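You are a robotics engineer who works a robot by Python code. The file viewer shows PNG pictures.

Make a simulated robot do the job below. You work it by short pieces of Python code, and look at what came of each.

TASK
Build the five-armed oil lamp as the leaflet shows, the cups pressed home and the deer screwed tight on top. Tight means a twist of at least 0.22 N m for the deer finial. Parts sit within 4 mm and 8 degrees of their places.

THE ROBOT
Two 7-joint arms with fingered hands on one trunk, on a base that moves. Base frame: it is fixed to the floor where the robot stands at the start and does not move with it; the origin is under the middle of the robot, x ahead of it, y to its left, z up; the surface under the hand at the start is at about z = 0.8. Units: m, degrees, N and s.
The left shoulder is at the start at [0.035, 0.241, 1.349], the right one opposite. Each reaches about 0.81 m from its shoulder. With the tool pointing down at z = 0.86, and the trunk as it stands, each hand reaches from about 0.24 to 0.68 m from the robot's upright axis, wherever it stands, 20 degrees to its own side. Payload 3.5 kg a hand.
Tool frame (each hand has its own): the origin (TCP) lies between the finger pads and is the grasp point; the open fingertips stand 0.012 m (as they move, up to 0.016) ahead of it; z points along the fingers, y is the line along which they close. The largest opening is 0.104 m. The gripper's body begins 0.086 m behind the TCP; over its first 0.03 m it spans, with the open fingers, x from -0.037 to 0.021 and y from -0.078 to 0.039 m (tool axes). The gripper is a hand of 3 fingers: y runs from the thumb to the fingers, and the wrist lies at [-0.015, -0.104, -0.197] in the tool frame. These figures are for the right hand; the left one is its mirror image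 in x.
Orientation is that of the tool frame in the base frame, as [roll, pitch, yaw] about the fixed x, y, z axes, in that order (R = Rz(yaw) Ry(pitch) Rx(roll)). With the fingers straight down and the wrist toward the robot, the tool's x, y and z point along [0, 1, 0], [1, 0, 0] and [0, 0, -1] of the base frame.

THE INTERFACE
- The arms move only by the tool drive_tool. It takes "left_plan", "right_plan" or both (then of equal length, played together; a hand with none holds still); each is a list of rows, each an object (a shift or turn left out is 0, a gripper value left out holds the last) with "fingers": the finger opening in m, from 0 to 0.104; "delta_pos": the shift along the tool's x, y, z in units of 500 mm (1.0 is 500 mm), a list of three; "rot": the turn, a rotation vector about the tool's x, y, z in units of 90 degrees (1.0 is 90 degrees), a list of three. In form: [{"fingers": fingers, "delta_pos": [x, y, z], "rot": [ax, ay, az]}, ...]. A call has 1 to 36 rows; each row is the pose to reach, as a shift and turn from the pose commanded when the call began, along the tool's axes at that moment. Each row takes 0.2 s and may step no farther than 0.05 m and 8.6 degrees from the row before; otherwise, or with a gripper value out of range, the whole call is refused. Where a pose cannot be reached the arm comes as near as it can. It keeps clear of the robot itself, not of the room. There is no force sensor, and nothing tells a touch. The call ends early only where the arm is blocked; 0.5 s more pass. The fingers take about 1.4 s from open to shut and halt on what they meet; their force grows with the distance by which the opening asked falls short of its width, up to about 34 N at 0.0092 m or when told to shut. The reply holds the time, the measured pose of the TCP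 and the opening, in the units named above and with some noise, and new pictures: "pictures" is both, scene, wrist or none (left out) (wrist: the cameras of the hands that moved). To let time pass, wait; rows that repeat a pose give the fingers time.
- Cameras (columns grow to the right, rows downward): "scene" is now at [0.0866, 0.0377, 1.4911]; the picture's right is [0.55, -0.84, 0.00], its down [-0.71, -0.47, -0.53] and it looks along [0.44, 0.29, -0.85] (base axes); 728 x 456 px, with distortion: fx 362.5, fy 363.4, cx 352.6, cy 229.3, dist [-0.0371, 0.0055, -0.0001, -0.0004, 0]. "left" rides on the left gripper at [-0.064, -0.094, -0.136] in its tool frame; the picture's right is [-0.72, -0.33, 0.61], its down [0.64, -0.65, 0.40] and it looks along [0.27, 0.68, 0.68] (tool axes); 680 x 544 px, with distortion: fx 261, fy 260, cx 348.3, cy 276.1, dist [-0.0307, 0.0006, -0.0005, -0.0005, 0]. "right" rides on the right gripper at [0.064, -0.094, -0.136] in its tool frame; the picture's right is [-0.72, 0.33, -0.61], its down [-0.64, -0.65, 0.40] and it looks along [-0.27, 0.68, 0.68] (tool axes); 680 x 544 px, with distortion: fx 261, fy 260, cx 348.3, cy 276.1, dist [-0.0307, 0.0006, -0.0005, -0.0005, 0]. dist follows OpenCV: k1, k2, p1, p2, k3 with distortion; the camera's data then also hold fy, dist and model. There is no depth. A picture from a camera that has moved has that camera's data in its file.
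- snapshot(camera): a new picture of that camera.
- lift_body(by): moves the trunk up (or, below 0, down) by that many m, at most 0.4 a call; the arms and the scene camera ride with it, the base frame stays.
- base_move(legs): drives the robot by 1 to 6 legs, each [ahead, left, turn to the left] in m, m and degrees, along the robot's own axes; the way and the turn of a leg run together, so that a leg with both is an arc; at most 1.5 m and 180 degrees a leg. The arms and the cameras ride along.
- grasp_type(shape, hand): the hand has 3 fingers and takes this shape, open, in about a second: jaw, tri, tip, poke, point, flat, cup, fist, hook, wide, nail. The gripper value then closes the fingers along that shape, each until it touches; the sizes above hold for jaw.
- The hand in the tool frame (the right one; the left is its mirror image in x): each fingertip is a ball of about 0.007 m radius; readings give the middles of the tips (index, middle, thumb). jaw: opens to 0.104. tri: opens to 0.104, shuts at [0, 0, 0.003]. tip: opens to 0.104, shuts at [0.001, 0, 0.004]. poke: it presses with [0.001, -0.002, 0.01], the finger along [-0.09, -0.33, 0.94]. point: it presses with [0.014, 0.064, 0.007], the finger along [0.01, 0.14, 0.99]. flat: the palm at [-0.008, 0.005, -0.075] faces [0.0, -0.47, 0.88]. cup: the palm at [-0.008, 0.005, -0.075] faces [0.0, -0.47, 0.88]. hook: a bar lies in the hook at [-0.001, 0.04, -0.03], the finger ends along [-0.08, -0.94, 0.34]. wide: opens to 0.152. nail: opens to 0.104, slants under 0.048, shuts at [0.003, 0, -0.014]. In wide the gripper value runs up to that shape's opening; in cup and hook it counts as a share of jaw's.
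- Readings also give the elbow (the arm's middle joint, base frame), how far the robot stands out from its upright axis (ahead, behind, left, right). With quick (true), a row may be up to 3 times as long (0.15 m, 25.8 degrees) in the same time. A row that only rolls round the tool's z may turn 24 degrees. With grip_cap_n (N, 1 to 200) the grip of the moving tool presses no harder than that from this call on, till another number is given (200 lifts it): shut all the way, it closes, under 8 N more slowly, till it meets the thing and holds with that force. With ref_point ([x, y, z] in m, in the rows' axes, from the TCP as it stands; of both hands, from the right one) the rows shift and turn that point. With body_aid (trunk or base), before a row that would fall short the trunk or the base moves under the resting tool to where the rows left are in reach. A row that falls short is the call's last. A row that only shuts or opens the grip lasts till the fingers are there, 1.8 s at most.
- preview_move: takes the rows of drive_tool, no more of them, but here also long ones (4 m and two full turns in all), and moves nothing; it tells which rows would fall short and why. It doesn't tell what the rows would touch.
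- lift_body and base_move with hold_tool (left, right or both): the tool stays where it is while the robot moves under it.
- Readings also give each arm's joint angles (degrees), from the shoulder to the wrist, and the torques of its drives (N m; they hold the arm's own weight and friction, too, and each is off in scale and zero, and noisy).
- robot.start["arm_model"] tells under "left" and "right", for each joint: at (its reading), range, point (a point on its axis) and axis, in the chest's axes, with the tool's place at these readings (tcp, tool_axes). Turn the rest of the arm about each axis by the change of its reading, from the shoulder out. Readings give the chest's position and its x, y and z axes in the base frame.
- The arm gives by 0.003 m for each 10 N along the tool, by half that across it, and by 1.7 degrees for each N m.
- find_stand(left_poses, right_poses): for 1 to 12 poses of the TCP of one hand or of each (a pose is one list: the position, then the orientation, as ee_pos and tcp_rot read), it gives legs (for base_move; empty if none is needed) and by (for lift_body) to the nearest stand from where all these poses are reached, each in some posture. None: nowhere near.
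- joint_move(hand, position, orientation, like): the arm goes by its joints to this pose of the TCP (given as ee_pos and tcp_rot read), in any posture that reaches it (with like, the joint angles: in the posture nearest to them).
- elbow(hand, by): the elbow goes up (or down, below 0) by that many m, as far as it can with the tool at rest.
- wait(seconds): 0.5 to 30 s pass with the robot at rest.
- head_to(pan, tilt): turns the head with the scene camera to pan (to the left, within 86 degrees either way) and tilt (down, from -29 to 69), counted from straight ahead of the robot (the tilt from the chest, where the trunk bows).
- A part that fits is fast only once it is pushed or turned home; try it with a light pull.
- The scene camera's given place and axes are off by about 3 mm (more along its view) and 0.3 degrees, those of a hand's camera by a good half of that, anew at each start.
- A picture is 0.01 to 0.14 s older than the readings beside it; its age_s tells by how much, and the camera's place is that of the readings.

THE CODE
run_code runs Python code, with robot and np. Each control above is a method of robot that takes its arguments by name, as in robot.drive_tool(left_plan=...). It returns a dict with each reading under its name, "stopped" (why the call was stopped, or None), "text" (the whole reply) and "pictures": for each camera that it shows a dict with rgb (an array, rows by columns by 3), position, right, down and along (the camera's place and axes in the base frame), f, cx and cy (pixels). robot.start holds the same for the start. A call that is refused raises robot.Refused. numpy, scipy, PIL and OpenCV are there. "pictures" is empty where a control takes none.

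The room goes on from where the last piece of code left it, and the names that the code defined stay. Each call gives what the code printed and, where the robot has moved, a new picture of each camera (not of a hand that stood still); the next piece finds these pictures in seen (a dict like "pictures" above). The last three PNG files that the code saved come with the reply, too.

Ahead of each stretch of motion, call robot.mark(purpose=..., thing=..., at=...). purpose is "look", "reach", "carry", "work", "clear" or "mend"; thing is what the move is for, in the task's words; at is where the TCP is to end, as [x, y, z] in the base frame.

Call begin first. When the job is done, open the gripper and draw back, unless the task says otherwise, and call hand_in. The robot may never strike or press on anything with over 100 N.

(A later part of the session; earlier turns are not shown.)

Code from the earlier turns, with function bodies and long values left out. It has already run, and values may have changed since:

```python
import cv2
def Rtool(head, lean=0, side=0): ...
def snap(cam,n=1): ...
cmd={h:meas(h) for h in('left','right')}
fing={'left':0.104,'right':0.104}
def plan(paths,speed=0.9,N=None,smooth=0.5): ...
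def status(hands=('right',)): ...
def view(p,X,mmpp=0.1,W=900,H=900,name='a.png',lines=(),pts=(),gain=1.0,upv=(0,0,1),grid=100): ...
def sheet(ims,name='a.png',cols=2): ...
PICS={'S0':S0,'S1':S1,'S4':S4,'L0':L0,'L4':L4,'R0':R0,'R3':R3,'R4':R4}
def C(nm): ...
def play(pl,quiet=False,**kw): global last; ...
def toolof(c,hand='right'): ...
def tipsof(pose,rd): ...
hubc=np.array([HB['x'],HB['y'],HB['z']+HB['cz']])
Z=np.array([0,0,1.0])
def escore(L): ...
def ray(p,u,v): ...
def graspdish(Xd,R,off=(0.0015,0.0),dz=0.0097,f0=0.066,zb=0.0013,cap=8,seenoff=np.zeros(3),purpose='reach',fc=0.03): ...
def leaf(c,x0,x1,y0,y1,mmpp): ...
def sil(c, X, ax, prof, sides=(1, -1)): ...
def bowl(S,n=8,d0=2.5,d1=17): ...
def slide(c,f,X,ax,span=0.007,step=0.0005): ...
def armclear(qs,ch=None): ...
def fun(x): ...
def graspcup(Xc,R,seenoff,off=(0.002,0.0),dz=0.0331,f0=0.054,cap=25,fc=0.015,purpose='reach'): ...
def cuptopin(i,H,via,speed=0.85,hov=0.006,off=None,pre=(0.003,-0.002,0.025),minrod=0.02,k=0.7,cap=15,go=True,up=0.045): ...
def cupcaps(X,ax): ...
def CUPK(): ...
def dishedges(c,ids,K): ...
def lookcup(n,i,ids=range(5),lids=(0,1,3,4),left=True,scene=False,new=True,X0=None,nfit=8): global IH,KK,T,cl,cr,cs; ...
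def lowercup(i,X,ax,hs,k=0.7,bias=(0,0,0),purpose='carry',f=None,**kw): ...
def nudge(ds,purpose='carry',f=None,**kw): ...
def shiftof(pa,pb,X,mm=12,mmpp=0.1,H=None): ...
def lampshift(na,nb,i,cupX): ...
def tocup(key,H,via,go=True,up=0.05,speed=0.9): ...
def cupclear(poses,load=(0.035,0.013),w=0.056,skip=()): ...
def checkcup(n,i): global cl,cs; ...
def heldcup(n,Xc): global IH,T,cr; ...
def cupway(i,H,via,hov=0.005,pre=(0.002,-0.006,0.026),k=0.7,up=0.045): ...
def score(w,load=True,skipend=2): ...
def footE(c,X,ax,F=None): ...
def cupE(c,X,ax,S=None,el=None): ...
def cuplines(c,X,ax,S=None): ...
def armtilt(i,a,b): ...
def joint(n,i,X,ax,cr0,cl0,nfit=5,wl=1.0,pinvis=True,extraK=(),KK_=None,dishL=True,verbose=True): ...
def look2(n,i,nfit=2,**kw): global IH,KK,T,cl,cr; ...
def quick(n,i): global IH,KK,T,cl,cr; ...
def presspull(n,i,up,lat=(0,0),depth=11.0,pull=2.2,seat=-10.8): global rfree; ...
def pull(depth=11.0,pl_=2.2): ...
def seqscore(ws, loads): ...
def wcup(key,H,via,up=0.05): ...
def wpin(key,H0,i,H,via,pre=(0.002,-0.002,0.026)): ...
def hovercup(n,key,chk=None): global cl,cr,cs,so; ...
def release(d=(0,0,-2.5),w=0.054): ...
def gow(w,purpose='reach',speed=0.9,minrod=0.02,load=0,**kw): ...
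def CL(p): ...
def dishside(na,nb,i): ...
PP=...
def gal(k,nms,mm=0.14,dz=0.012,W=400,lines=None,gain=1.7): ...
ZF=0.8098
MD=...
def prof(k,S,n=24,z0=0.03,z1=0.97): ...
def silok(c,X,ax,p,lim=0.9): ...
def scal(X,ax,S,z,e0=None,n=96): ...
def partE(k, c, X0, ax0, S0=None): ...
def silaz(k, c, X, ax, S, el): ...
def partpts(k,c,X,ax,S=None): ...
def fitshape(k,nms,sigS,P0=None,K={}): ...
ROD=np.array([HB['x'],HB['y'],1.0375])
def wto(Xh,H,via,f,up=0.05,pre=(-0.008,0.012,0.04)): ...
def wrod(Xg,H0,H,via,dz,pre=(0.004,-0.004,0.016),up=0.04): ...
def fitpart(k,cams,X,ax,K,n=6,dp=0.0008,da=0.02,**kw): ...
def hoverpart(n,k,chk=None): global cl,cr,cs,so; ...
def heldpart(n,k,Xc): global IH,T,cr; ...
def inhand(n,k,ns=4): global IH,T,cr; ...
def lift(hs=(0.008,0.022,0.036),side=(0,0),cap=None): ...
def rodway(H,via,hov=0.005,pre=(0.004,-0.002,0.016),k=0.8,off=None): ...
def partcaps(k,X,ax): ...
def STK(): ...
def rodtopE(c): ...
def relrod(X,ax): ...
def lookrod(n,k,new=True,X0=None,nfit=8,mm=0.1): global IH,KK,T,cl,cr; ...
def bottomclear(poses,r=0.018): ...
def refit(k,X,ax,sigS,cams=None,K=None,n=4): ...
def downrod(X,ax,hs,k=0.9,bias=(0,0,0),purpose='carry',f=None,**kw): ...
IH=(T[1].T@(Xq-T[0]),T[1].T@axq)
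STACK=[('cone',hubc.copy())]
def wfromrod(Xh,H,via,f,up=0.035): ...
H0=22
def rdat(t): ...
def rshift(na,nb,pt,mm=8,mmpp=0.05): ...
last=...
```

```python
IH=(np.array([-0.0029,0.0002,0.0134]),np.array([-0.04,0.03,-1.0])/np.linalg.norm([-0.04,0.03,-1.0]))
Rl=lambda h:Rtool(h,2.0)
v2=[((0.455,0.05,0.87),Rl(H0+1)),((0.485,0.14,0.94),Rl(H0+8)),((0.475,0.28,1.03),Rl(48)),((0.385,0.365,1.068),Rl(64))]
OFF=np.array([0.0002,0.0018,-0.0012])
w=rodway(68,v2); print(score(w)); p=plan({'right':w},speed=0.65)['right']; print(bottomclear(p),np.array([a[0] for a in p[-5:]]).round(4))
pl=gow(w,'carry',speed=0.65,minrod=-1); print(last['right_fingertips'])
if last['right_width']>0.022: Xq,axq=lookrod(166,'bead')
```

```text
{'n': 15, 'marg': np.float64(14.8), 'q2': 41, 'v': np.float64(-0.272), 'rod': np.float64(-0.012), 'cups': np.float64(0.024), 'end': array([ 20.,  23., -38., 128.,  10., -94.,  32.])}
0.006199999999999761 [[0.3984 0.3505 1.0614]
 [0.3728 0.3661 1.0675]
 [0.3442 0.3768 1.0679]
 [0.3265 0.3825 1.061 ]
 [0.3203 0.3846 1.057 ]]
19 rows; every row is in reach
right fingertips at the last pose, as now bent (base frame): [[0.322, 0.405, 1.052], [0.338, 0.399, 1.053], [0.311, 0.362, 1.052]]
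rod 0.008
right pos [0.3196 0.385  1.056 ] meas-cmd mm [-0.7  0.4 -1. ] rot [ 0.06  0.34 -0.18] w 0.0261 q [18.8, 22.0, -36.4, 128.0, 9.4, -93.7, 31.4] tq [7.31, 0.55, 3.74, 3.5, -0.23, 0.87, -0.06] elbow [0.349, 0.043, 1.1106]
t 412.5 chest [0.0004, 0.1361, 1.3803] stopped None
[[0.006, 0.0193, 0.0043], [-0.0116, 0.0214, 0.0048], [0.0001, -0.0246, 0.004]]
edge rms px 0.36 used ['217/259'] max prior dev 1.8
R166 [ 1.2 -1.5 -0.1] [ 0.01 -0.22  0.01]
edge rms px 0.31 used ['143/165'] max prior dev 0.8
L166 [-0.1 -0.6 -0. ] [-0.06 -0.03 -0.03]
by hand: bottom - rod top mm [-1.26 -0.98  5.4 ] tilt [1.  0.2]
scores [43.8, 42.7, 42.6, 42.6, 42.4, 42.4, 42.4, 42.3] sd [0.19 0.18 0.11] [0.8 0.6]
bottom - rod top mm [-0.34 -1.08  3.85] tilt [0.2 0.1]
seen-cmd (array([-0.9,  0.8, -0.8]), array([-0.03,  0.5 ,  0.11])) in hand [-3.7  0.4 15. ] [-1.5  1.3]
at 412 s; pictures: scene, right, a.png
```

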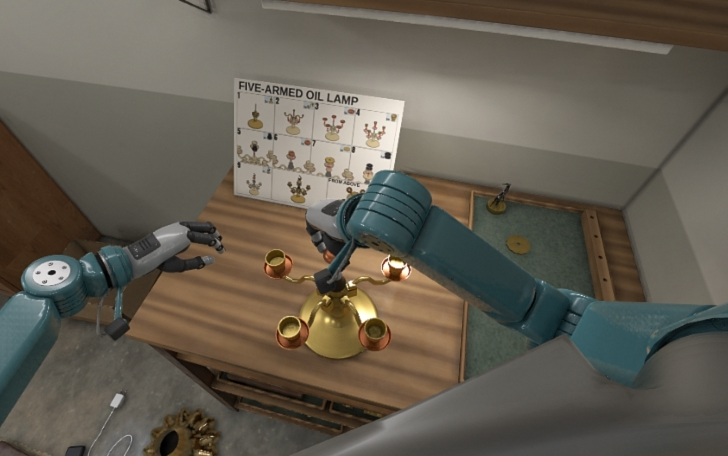

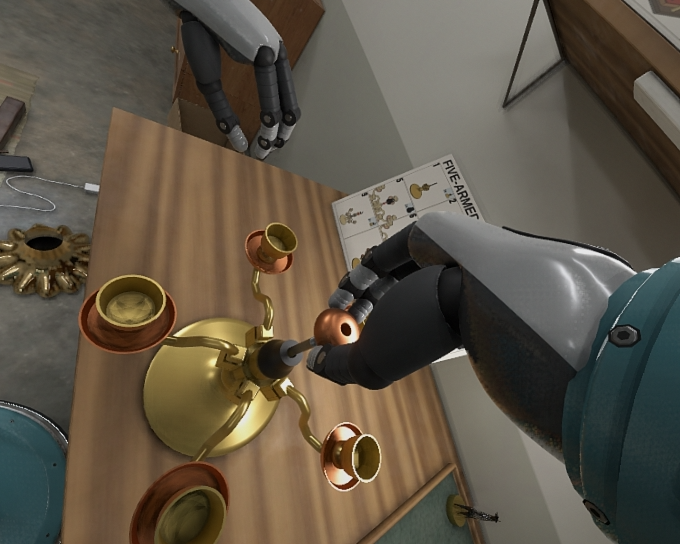

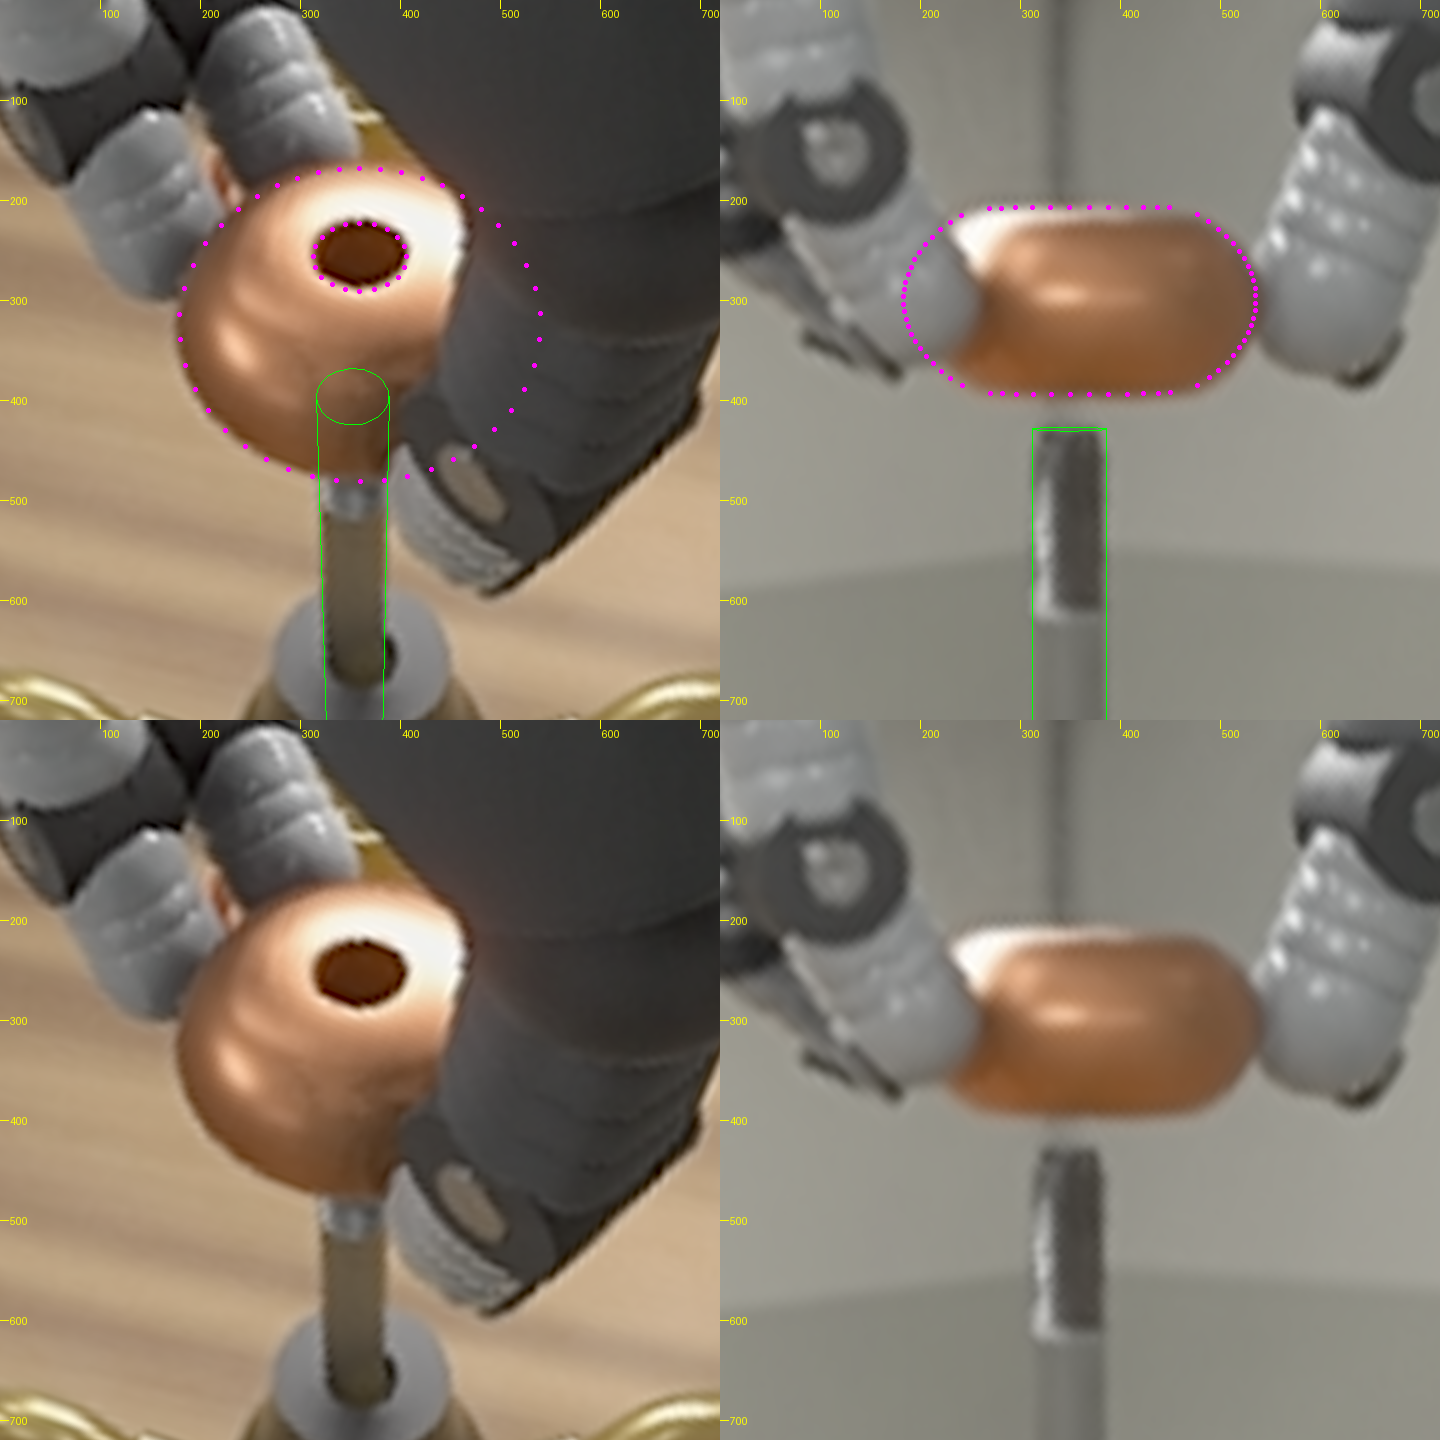

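```python
Xq=ROD+[-0.0001,-0.0007,0.0039]; rfree=last
downrod(Xq,axq,[2.8,1.2,-0.6,-2.4],k=0.5)
Xq,axq=lookrod(167,'bead')
```

```text
right pos [0.3199 0.3846 1.0496] meas-cmd mm [-0.5 -0.7 -1.1] rot [-0.04 -0.21 -0.17] w 0.0261 q [18.4, 22.1, -37.0, 127.3, 8.3, -92.6, 31.3] tq [6.66, 1.05, 3.37, 3.78, -0.25, 0.66, -0.06] elbow [0.3462, 0.0405, 1.1114]
t 414.0 chest [0.0004, 0.1363, 1.3803] stopped None
force [-0.0046  1.2725 -0.3967] [[0.006, 0.0193, 0.0043], [-0.0116, 0.0214, 0.0048], [0.0001, -0.0246, 0.004]]
edge rms px 0.38 used ['218/258'] max prior dev 2.7
R167 [-0.6 -1.9  1. ] [ 0.07 -0.32 -0.04]
edge rms px 0.31 used ['143/165'] max prior dev 0.7
L167 [-0.1 -0.5  0. ] [-0.04 -0.04  0.  ]
by hand: bottom - rod top mm [ 0.58 -0.37 -2.53] tilt [-0.5  0.2]
scores [41.0, 40.9, 40.8, 40.6, 40.4, 40.3, 40.3, 39.6] sd [0.2  0.17 0.1 ] [0.7 0.7]
bottom - rod top mm [-0.34  0.14 -2.81] tilt [ 3.4 -1.6]
seen-cmd (array([-0.3,  0.9, -0.9]), array([-0.21, -0.06,  0.14])) in hand [-2.7  0.5 15.2] [-5.8  1.1]
at 414 s; pictures: scene, right, a.png
```

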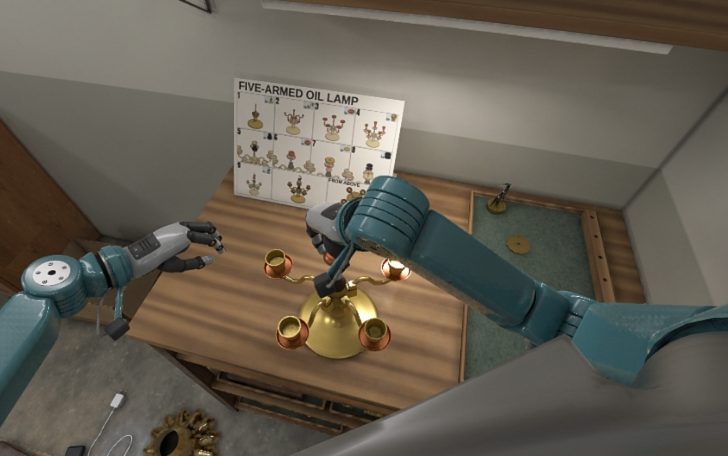

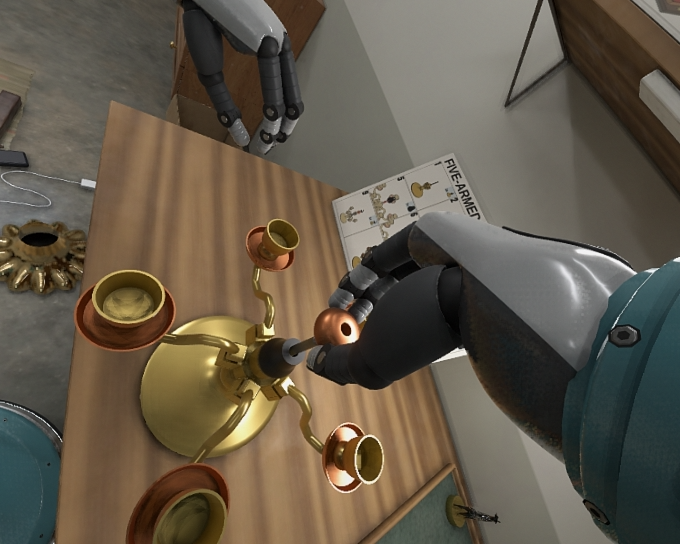

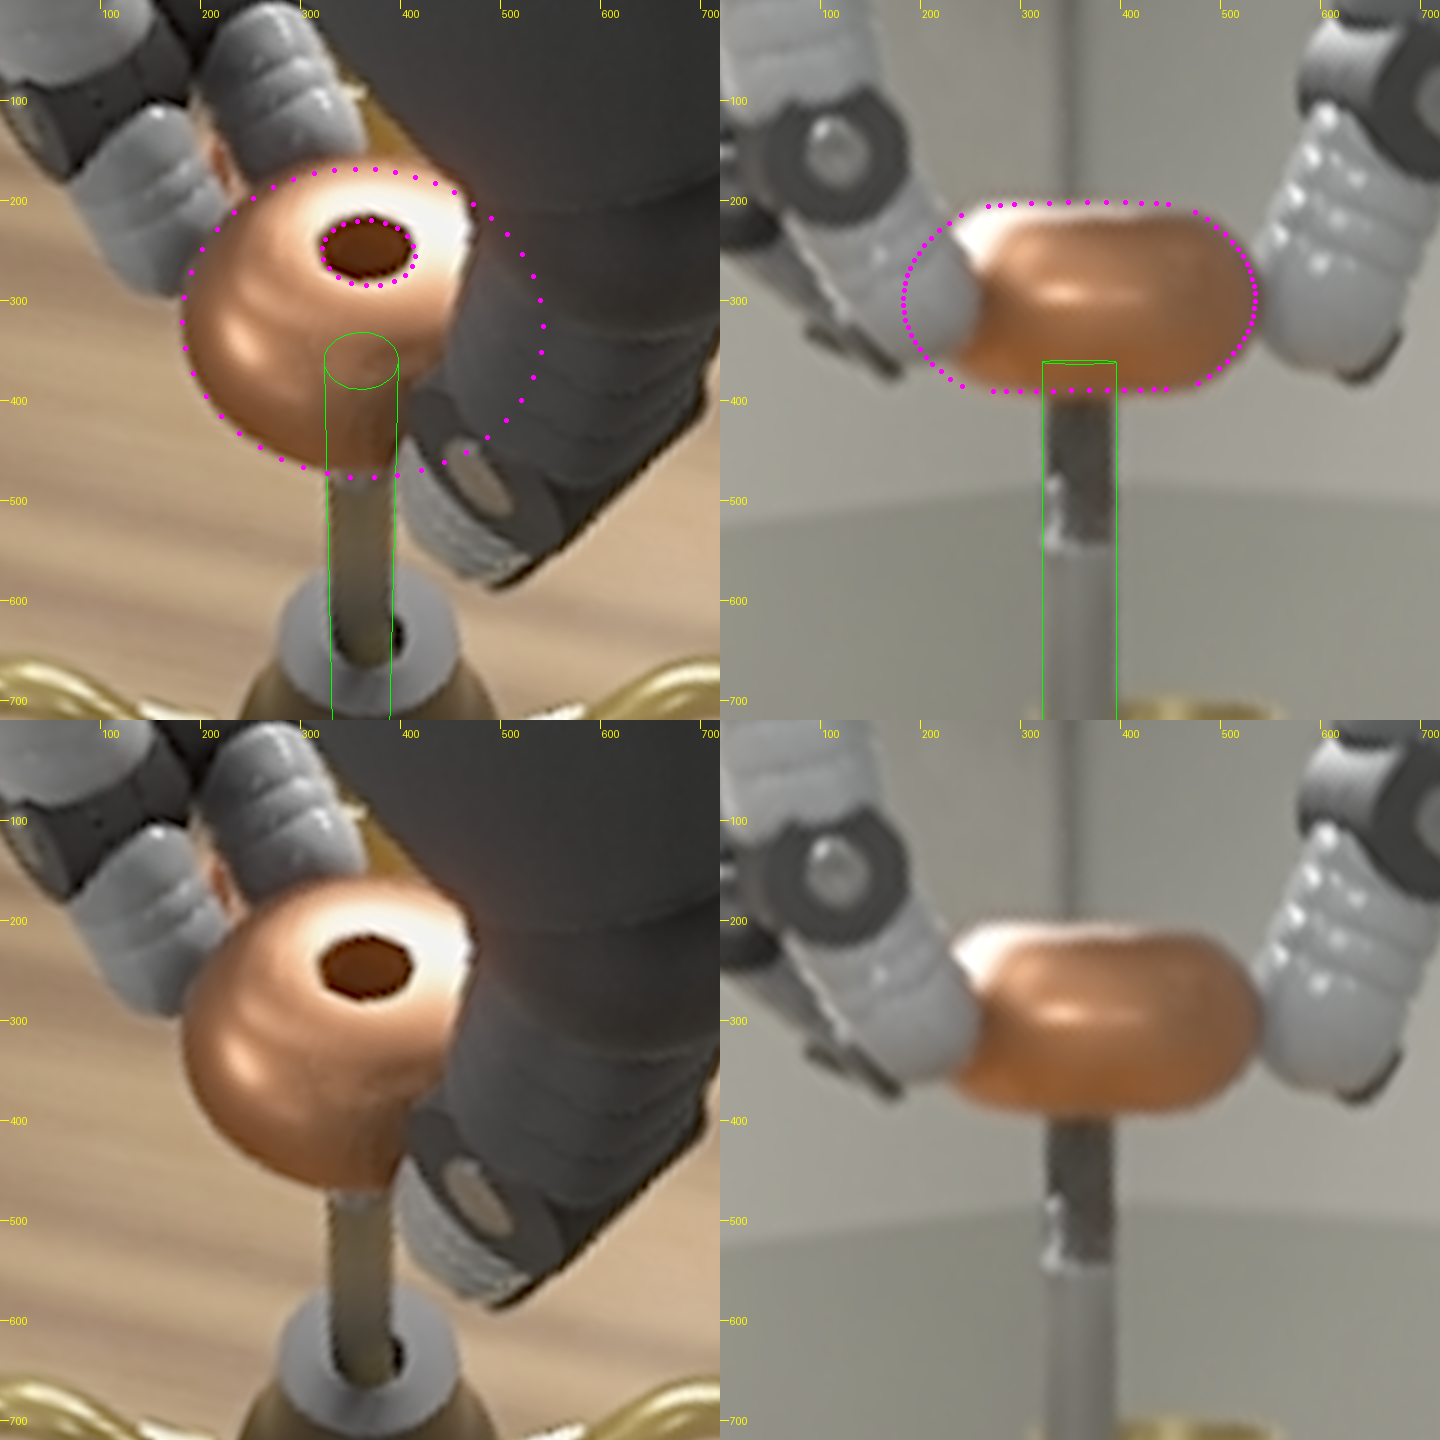

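```python
nudge([(0,0,-4),(0,0,-12),(0,0,-23),(0,0,-34),(0,0,-42),(0,0,-46.5),(0,0,-48)])
Xq,axq=lookrod(168,'bead')
```

```text
right pos [0.3192 0.3844 1.0016] meas-cmd mm [-1.2 -0.9 -1.1] rot [-0.23 -0.14 -0.18] w 0.0265 q [14.3, 23.6, -39.2, 121.7, 5.2, -82.9, 32.7] tq [6.32, 1.85, 3.7, 3.91, -0.27, 0.73, -0.07] elbow [0.3421, 0.0202, 1.1043]
t 415.7 chest [0.0004, 0.1362, 1.3806] stopped None
force [-0.1314 -0.1759 -0.178 ] vs free [-0.088   1.2366 -0.8237] [[0.006, 0.0193, 0.0043], [-0.0116, 0.0214, 0.0048], [-0.001, -0.0238, 0.003]]
edge rms px 0.35 used ['211/257'] max prior dev 1.1
R168 [-0.9  0.2  0.6] [-0.08 -0.02 -0.13]
edge rms px 0.29 used ['138/161'] max prior dev 0.7
L168 [-0.2 -0.5 -0.2] [-0.01 -0.04  0.05]
by hand: bottom - rod top mm [  0.14   0.57 -52.02] tilt [ 3.2 -1.6]
scores [33.6, 33.3, 33.1, 33.0, 32.9, 32.6, 32.6, 31.3] sd [0.22 0.23 0.1 ] [0.7 0.8]
bottom - rod top mm [ -0.93  -0.42 -50.71] tilt [ 6.  -0.2]
seen-cmd (array([ 0.2,  1.3, -2.1]), array([-0.24, -0.22,  0.01])) in hand [-2.1 -0.8 13.9] [-7.8  3.4]
at 416 s; pictures: scene, right, a.png
```

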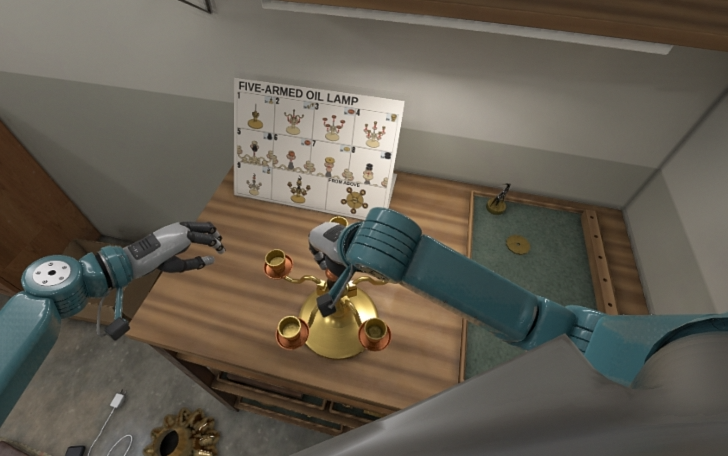

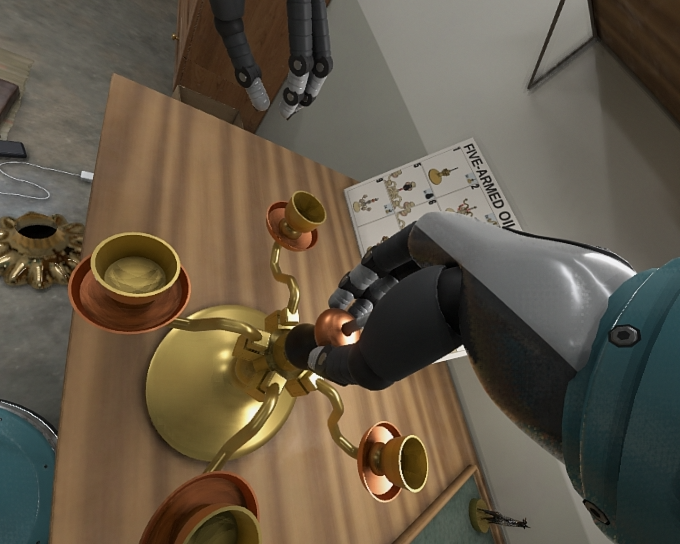

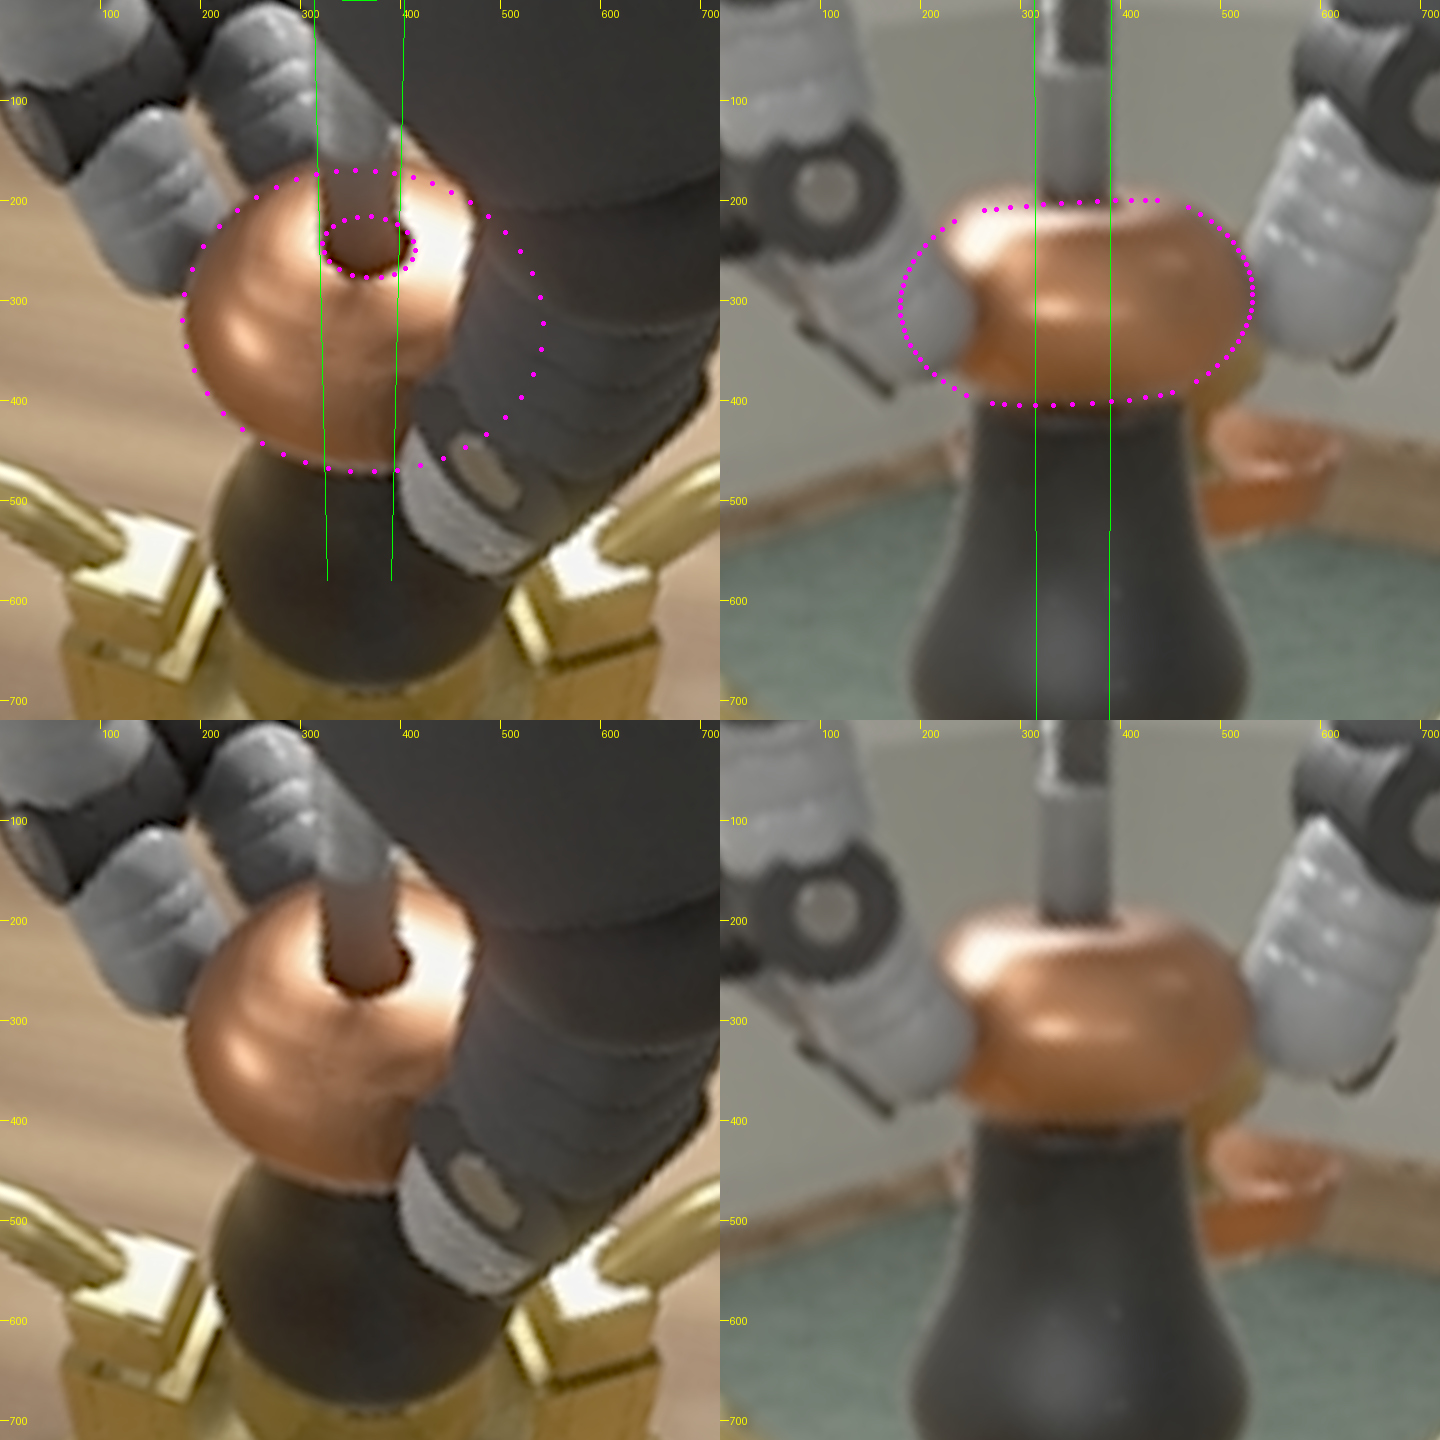

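```python
STACK.append(('bead',hubc+[0,0,0.036]))
c=C('R143'); X0=np.r_[PP['disc'][:2],ZF]; best=[]
for ph in np.radians(np.arange(0,30,2.0)):
    S=np.array([3.,4.4,29.,27.,ph]); f=partE('disc',c,X0,Z,S); Xs=slide(c,f,X0,Z,span=0.003,step=0.0005); best.append((escore([(c,*f(c,Xs,Z))]),ph,Xs))
best.sort(key=lambda t:-t[0]); print([(round(b[0],1),round(np.degrees(b[1]))) for b in best[:4]]); MD['disc']=np.array([3.,4.4,29.,27.,best[0][1]])
ims=fitshape('disc',['R143','R73','R64','R145','R57','R152','R151','R72'],[1,0.5,1,1,0.05])
sheet(ims,'a.png',4); print(np.degrees(MD['disc'][4]))
```

```text
[(38.7, 16), (37.9, 18), (34.6, 14), (33.4, 20)]
edge rms px 0.13 used ['100/100', '148/151', '148/150', '116/116', '90/90', '129/151', '138/151', '148/150'] max prior dev 1.3
disc [ 3.41  4.31 28.95 27.29  0.3 ] [0.05 0.02 0.05 0.05 0.  ] 
 at [0.7181 0.1201 0.8097] spread mm [0.5 0.5 0.6]
17.01649915826589
at 416 s; pictures: a.png
```

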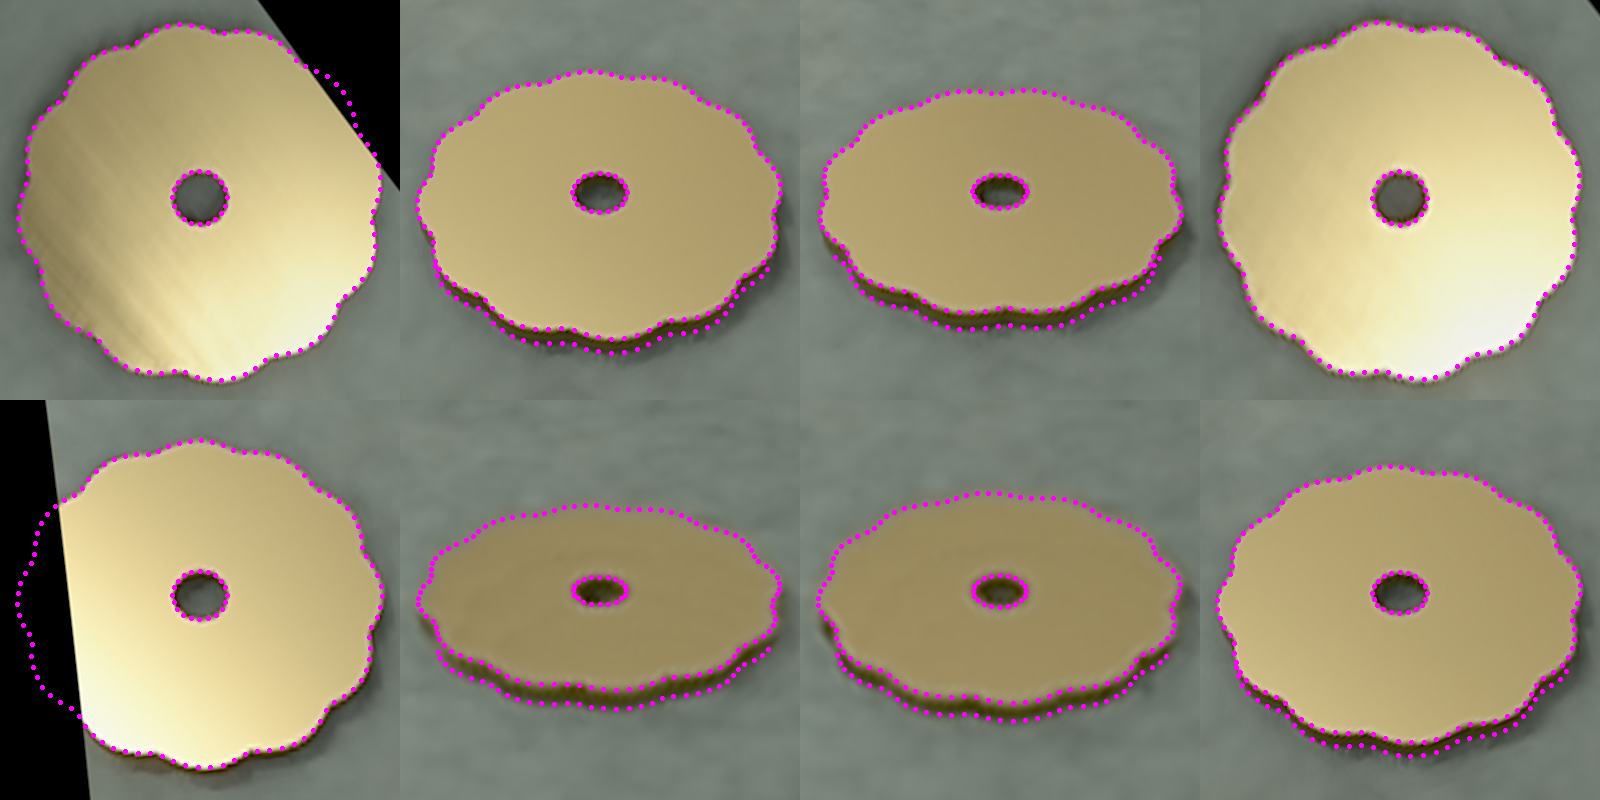

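```python
release((0,0,-1.0),0.052)
X,R=cmd['right']; w=[(X+[0,0,0.03],R,0.054),(np.r_[X[:2]+[0.035,-0.02],1.058],R,0.06),(np.array([0.385,0.34,1.058]),Rtool(62),0.07)]
pl=gow(w,'clear',load=-1,minrod=0.003); THING='scalloped brass disc'
robot.mark(purpose='reach',thing=THING,at=(PP['disc']+[0,0,0.045]).tolist())
last=robot.grasp_type(shape='nail',hand='right'); fing['right']=0.104; print(last['right_width'],last['right_fingertips'],last['right_shape']); status()
PICS['R169']=snap('right',5); PICS['L169']=snap('left',6); cl=CL(PICS['L169']); cr=C('R169'); T=toolof(cr)
sheet([view(cl,T[0]+[0,0,0.02],0.2,900,800,None,gain=1.4,pts=tipsof(T,last)+[T[0]])['im'],view(cl,hubc+[0,0,0.045],0.14,900,800,None,gain=1.4)['im']],'a.png',2)
```

```text
width 0.0509
4 rows; every row is in reach
right fingertips at the last pose, as now bent (base frame): [[0.395, 0.371, 1.053], [0.41, 0.363, 1.053], [0.368, 0.309, 1.053]]
rod 0.017
right pos [0.3834 0.3393 1.0559] meas-cmd mm [-1.6 -0.7 -2.1] rot [-0.09  0.05  0.  ] w 0.0706 q [13.6, 32.3, -25.0, 130.6, 18.7, -90.3, 32.6] tq [7.11, 3.02, 4.01, 3.31, -0.27, 0.65, -0.08] elbow [0.3766, -0.0094, 1.1296]
t 418.5 chest [0.0003, 0.1362, 1.3806] stopped None
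0.0989 [[0.0002, 0.0581, 0.002], [-0.0083, -0.0029, -0.0448], [-0.0009, -0.0587, 0.0024]] nail
right pos [0.3834 0.3397 1.0559] meas-cmd mm [-1.6 -0.3 -2.1] rot [-0.05 -0.09  0.  ] w 0.0989 q [13.7, 32.2, -25.1, 130.5, 18.6, -90.3, 32.6] tq [6.67, 3.2, 4.18, 3.31, -0.18, 0.71, -0.08] elbow [0.3787, -0.0078, 1.1311]
t 419.4 chest [0.0004, 0.1361, 1.3806] stopped None
at 419 s; pictures: scene, right, a.png
```

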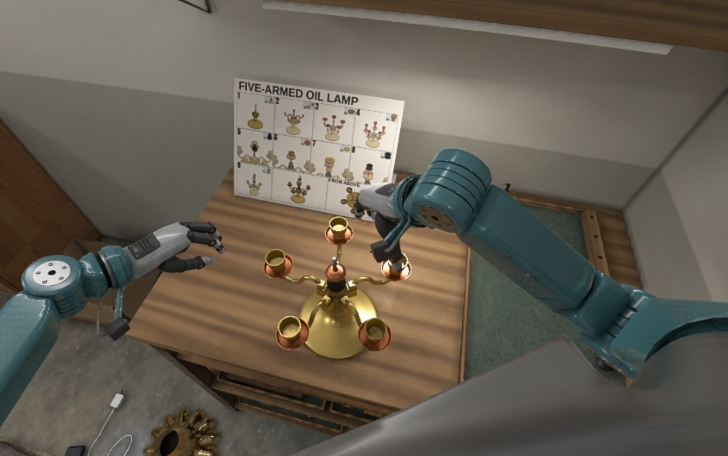

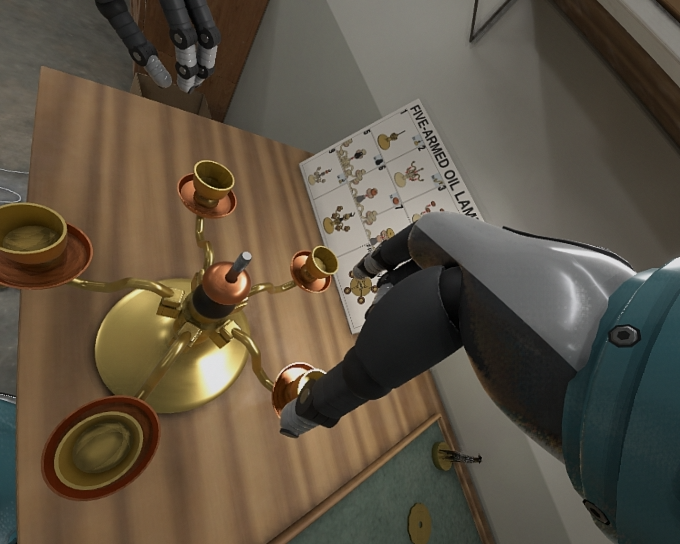

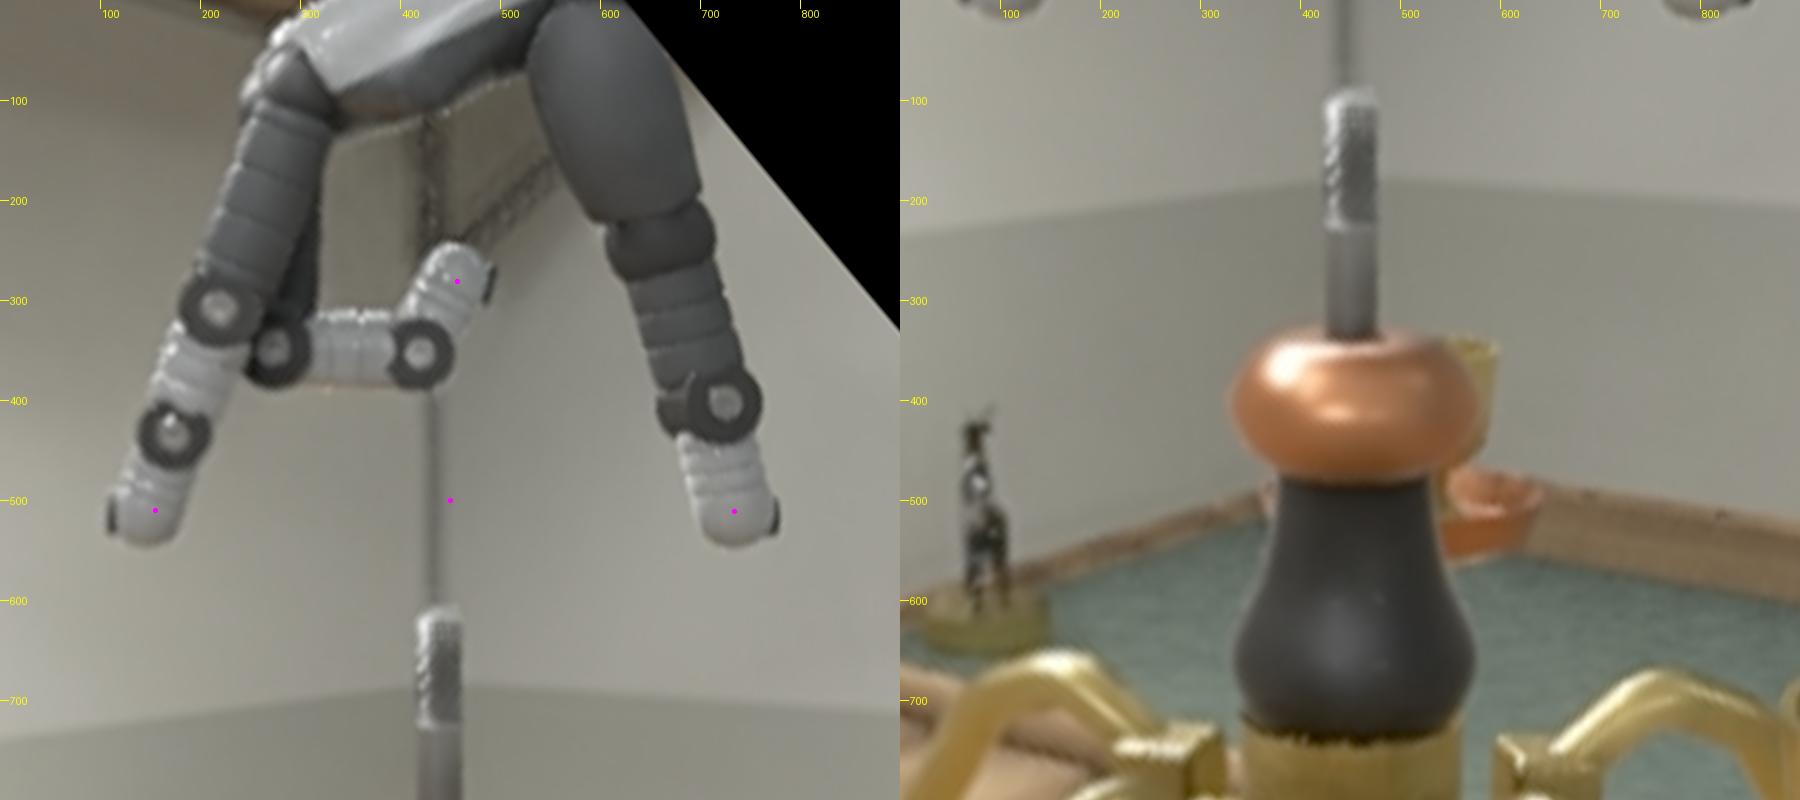

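```python
X,R=cmd['right']; robot.mark(purpose='reach',thing=THING,at=(PP['disc']+[0,0,0.045]).tolist())
rows=[(X+np.array([0.012,-0.008,0])*t,R,f) for t,f in((0.1,0.088),(0.35,0.072),(0.7,0.058),(1.0,0.056))]
play({'right':rows}); print(last['right_fingertips'])
PICS['R170']=snap('right',5); PICS['L170']=snap('left',8); cl=CL(PICS['L170']); cr=C('R170'); T=toolof(cr)
sheet([view(cl,T[0]+[0,0,0.015],0.12,900,800,None,gain=1.4,pts=tipsof(T,last)+[T[0]])['im'],view(cr,T[0],0.13,900,800,None,gain=1.5,pts=tipsof(T,last)+[T[0]])['im']],'a.png',2)
```

```text
right pos [0.3969 0.3317 1.0566] meas-cmd mm [-0.1 -0.3 -1.4] rot [0. 0. 0.] w 0.0591 q [12.7, 34.3, -22.7, 130.5, 21.0, -89.0, 31.6] tq [6.09, 4.47, 4.6, 3.14, -0.15, 0.78, -0.1] elbow [0.3818, -0.0168, 1.1331]
t 420.7 chest [0.0004, 0.1362, 1.3806] stopped None
[[0.0001, 0.0335, -0.0049], [-0.0098, -0.005, -0.0479], [0.0008, -0.0338, -0.0081]]
at 421 s; pictures: scene, right, a.png
```

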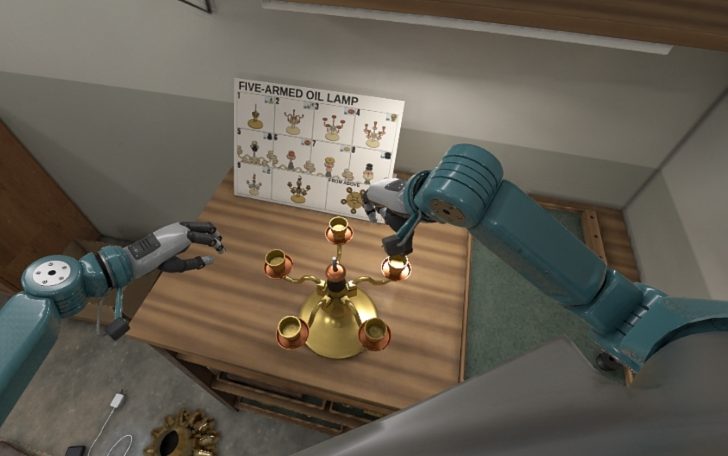

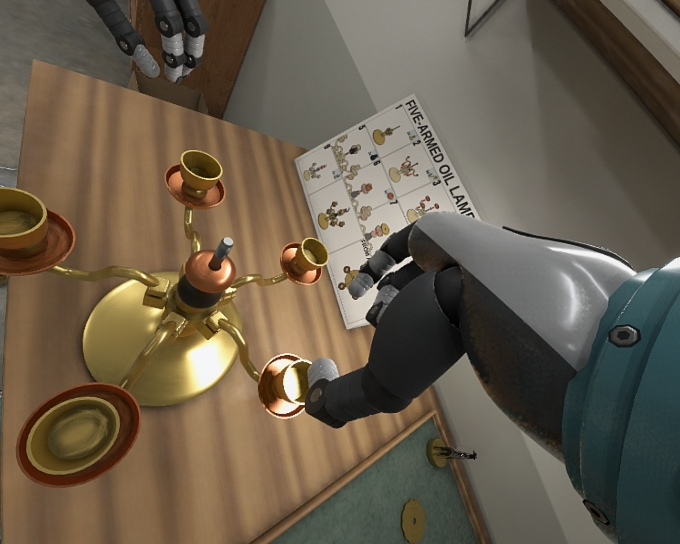

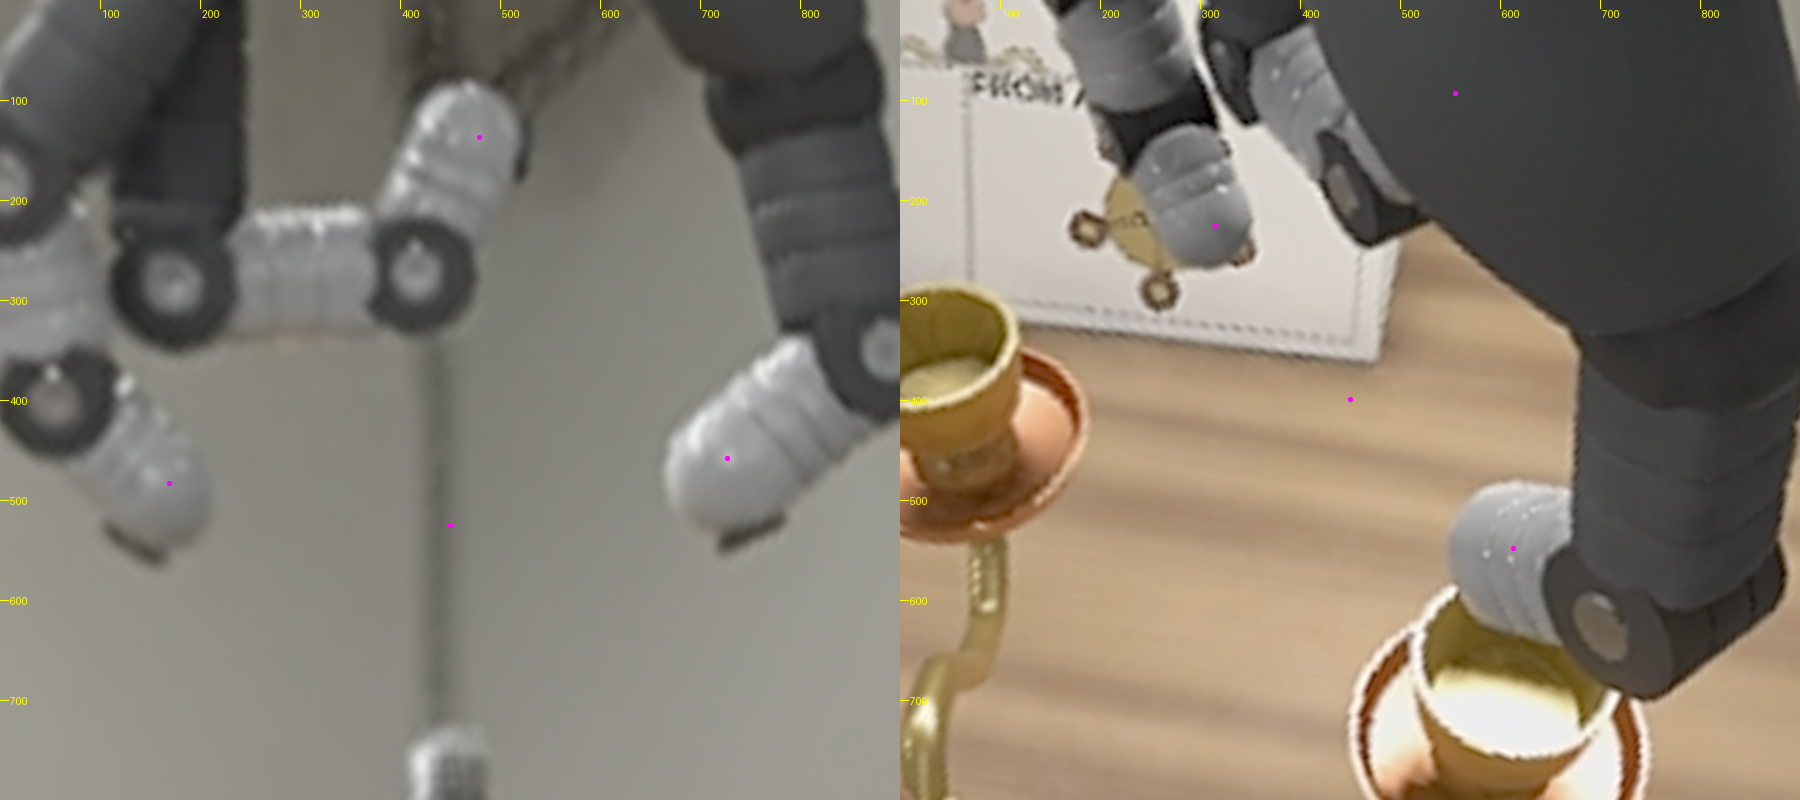

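```python
X,R=cmd['right']
rows=[(X+np.array([0.03,-0.02,0])*t,Rtool(62-4*t),f) for t,f in((0.15,0.052),(0.5,0.048),(0.85,0.048),(1.0,0.048))]
play({'right':rows}); print(last['right_fingertips'])
PICS['R171']=snap('right',5); PICS['L171']=snap('left',10); cl=CL(PICS['L171']); cr=C('R171'); T=toolof(cr)
sheet([view(cl,T[0]+[0,0,0.015],0.12,900,800,None,gain=1.4,pts=tipsof(T,last)+[T[0]])['im'],view(cr,T[0],0.13,900,800,None,gain=1.5,pts=tipsof(T,last)+[T[0]])['im']],'a.png',2)
```

```text
right pos [0.4258 0.3117 1.057 ] meas-cmd mm [-1.2 -0.3 -1. ] rot [0. 0. 0.] w 0.0523 q [9.4, 37.7, -17.2, 130.4, 23.1, -87.2, 32.6] tq [6.61, 4.48, 4.3, 3.36, -0.26, 0.65, -0.07] elbow [0.3885, -0.0441, 1.1431]
t 422.1 chest [0.0004, 0.1361, 1.3806] stopped None
[[0.0014, 0.0294, -0.0109], [-0.0085, -0.004, -0.0505], [0.0003, -0.0302, -0.0115]]
at 422 s; pictures: scene, right, a.png
```

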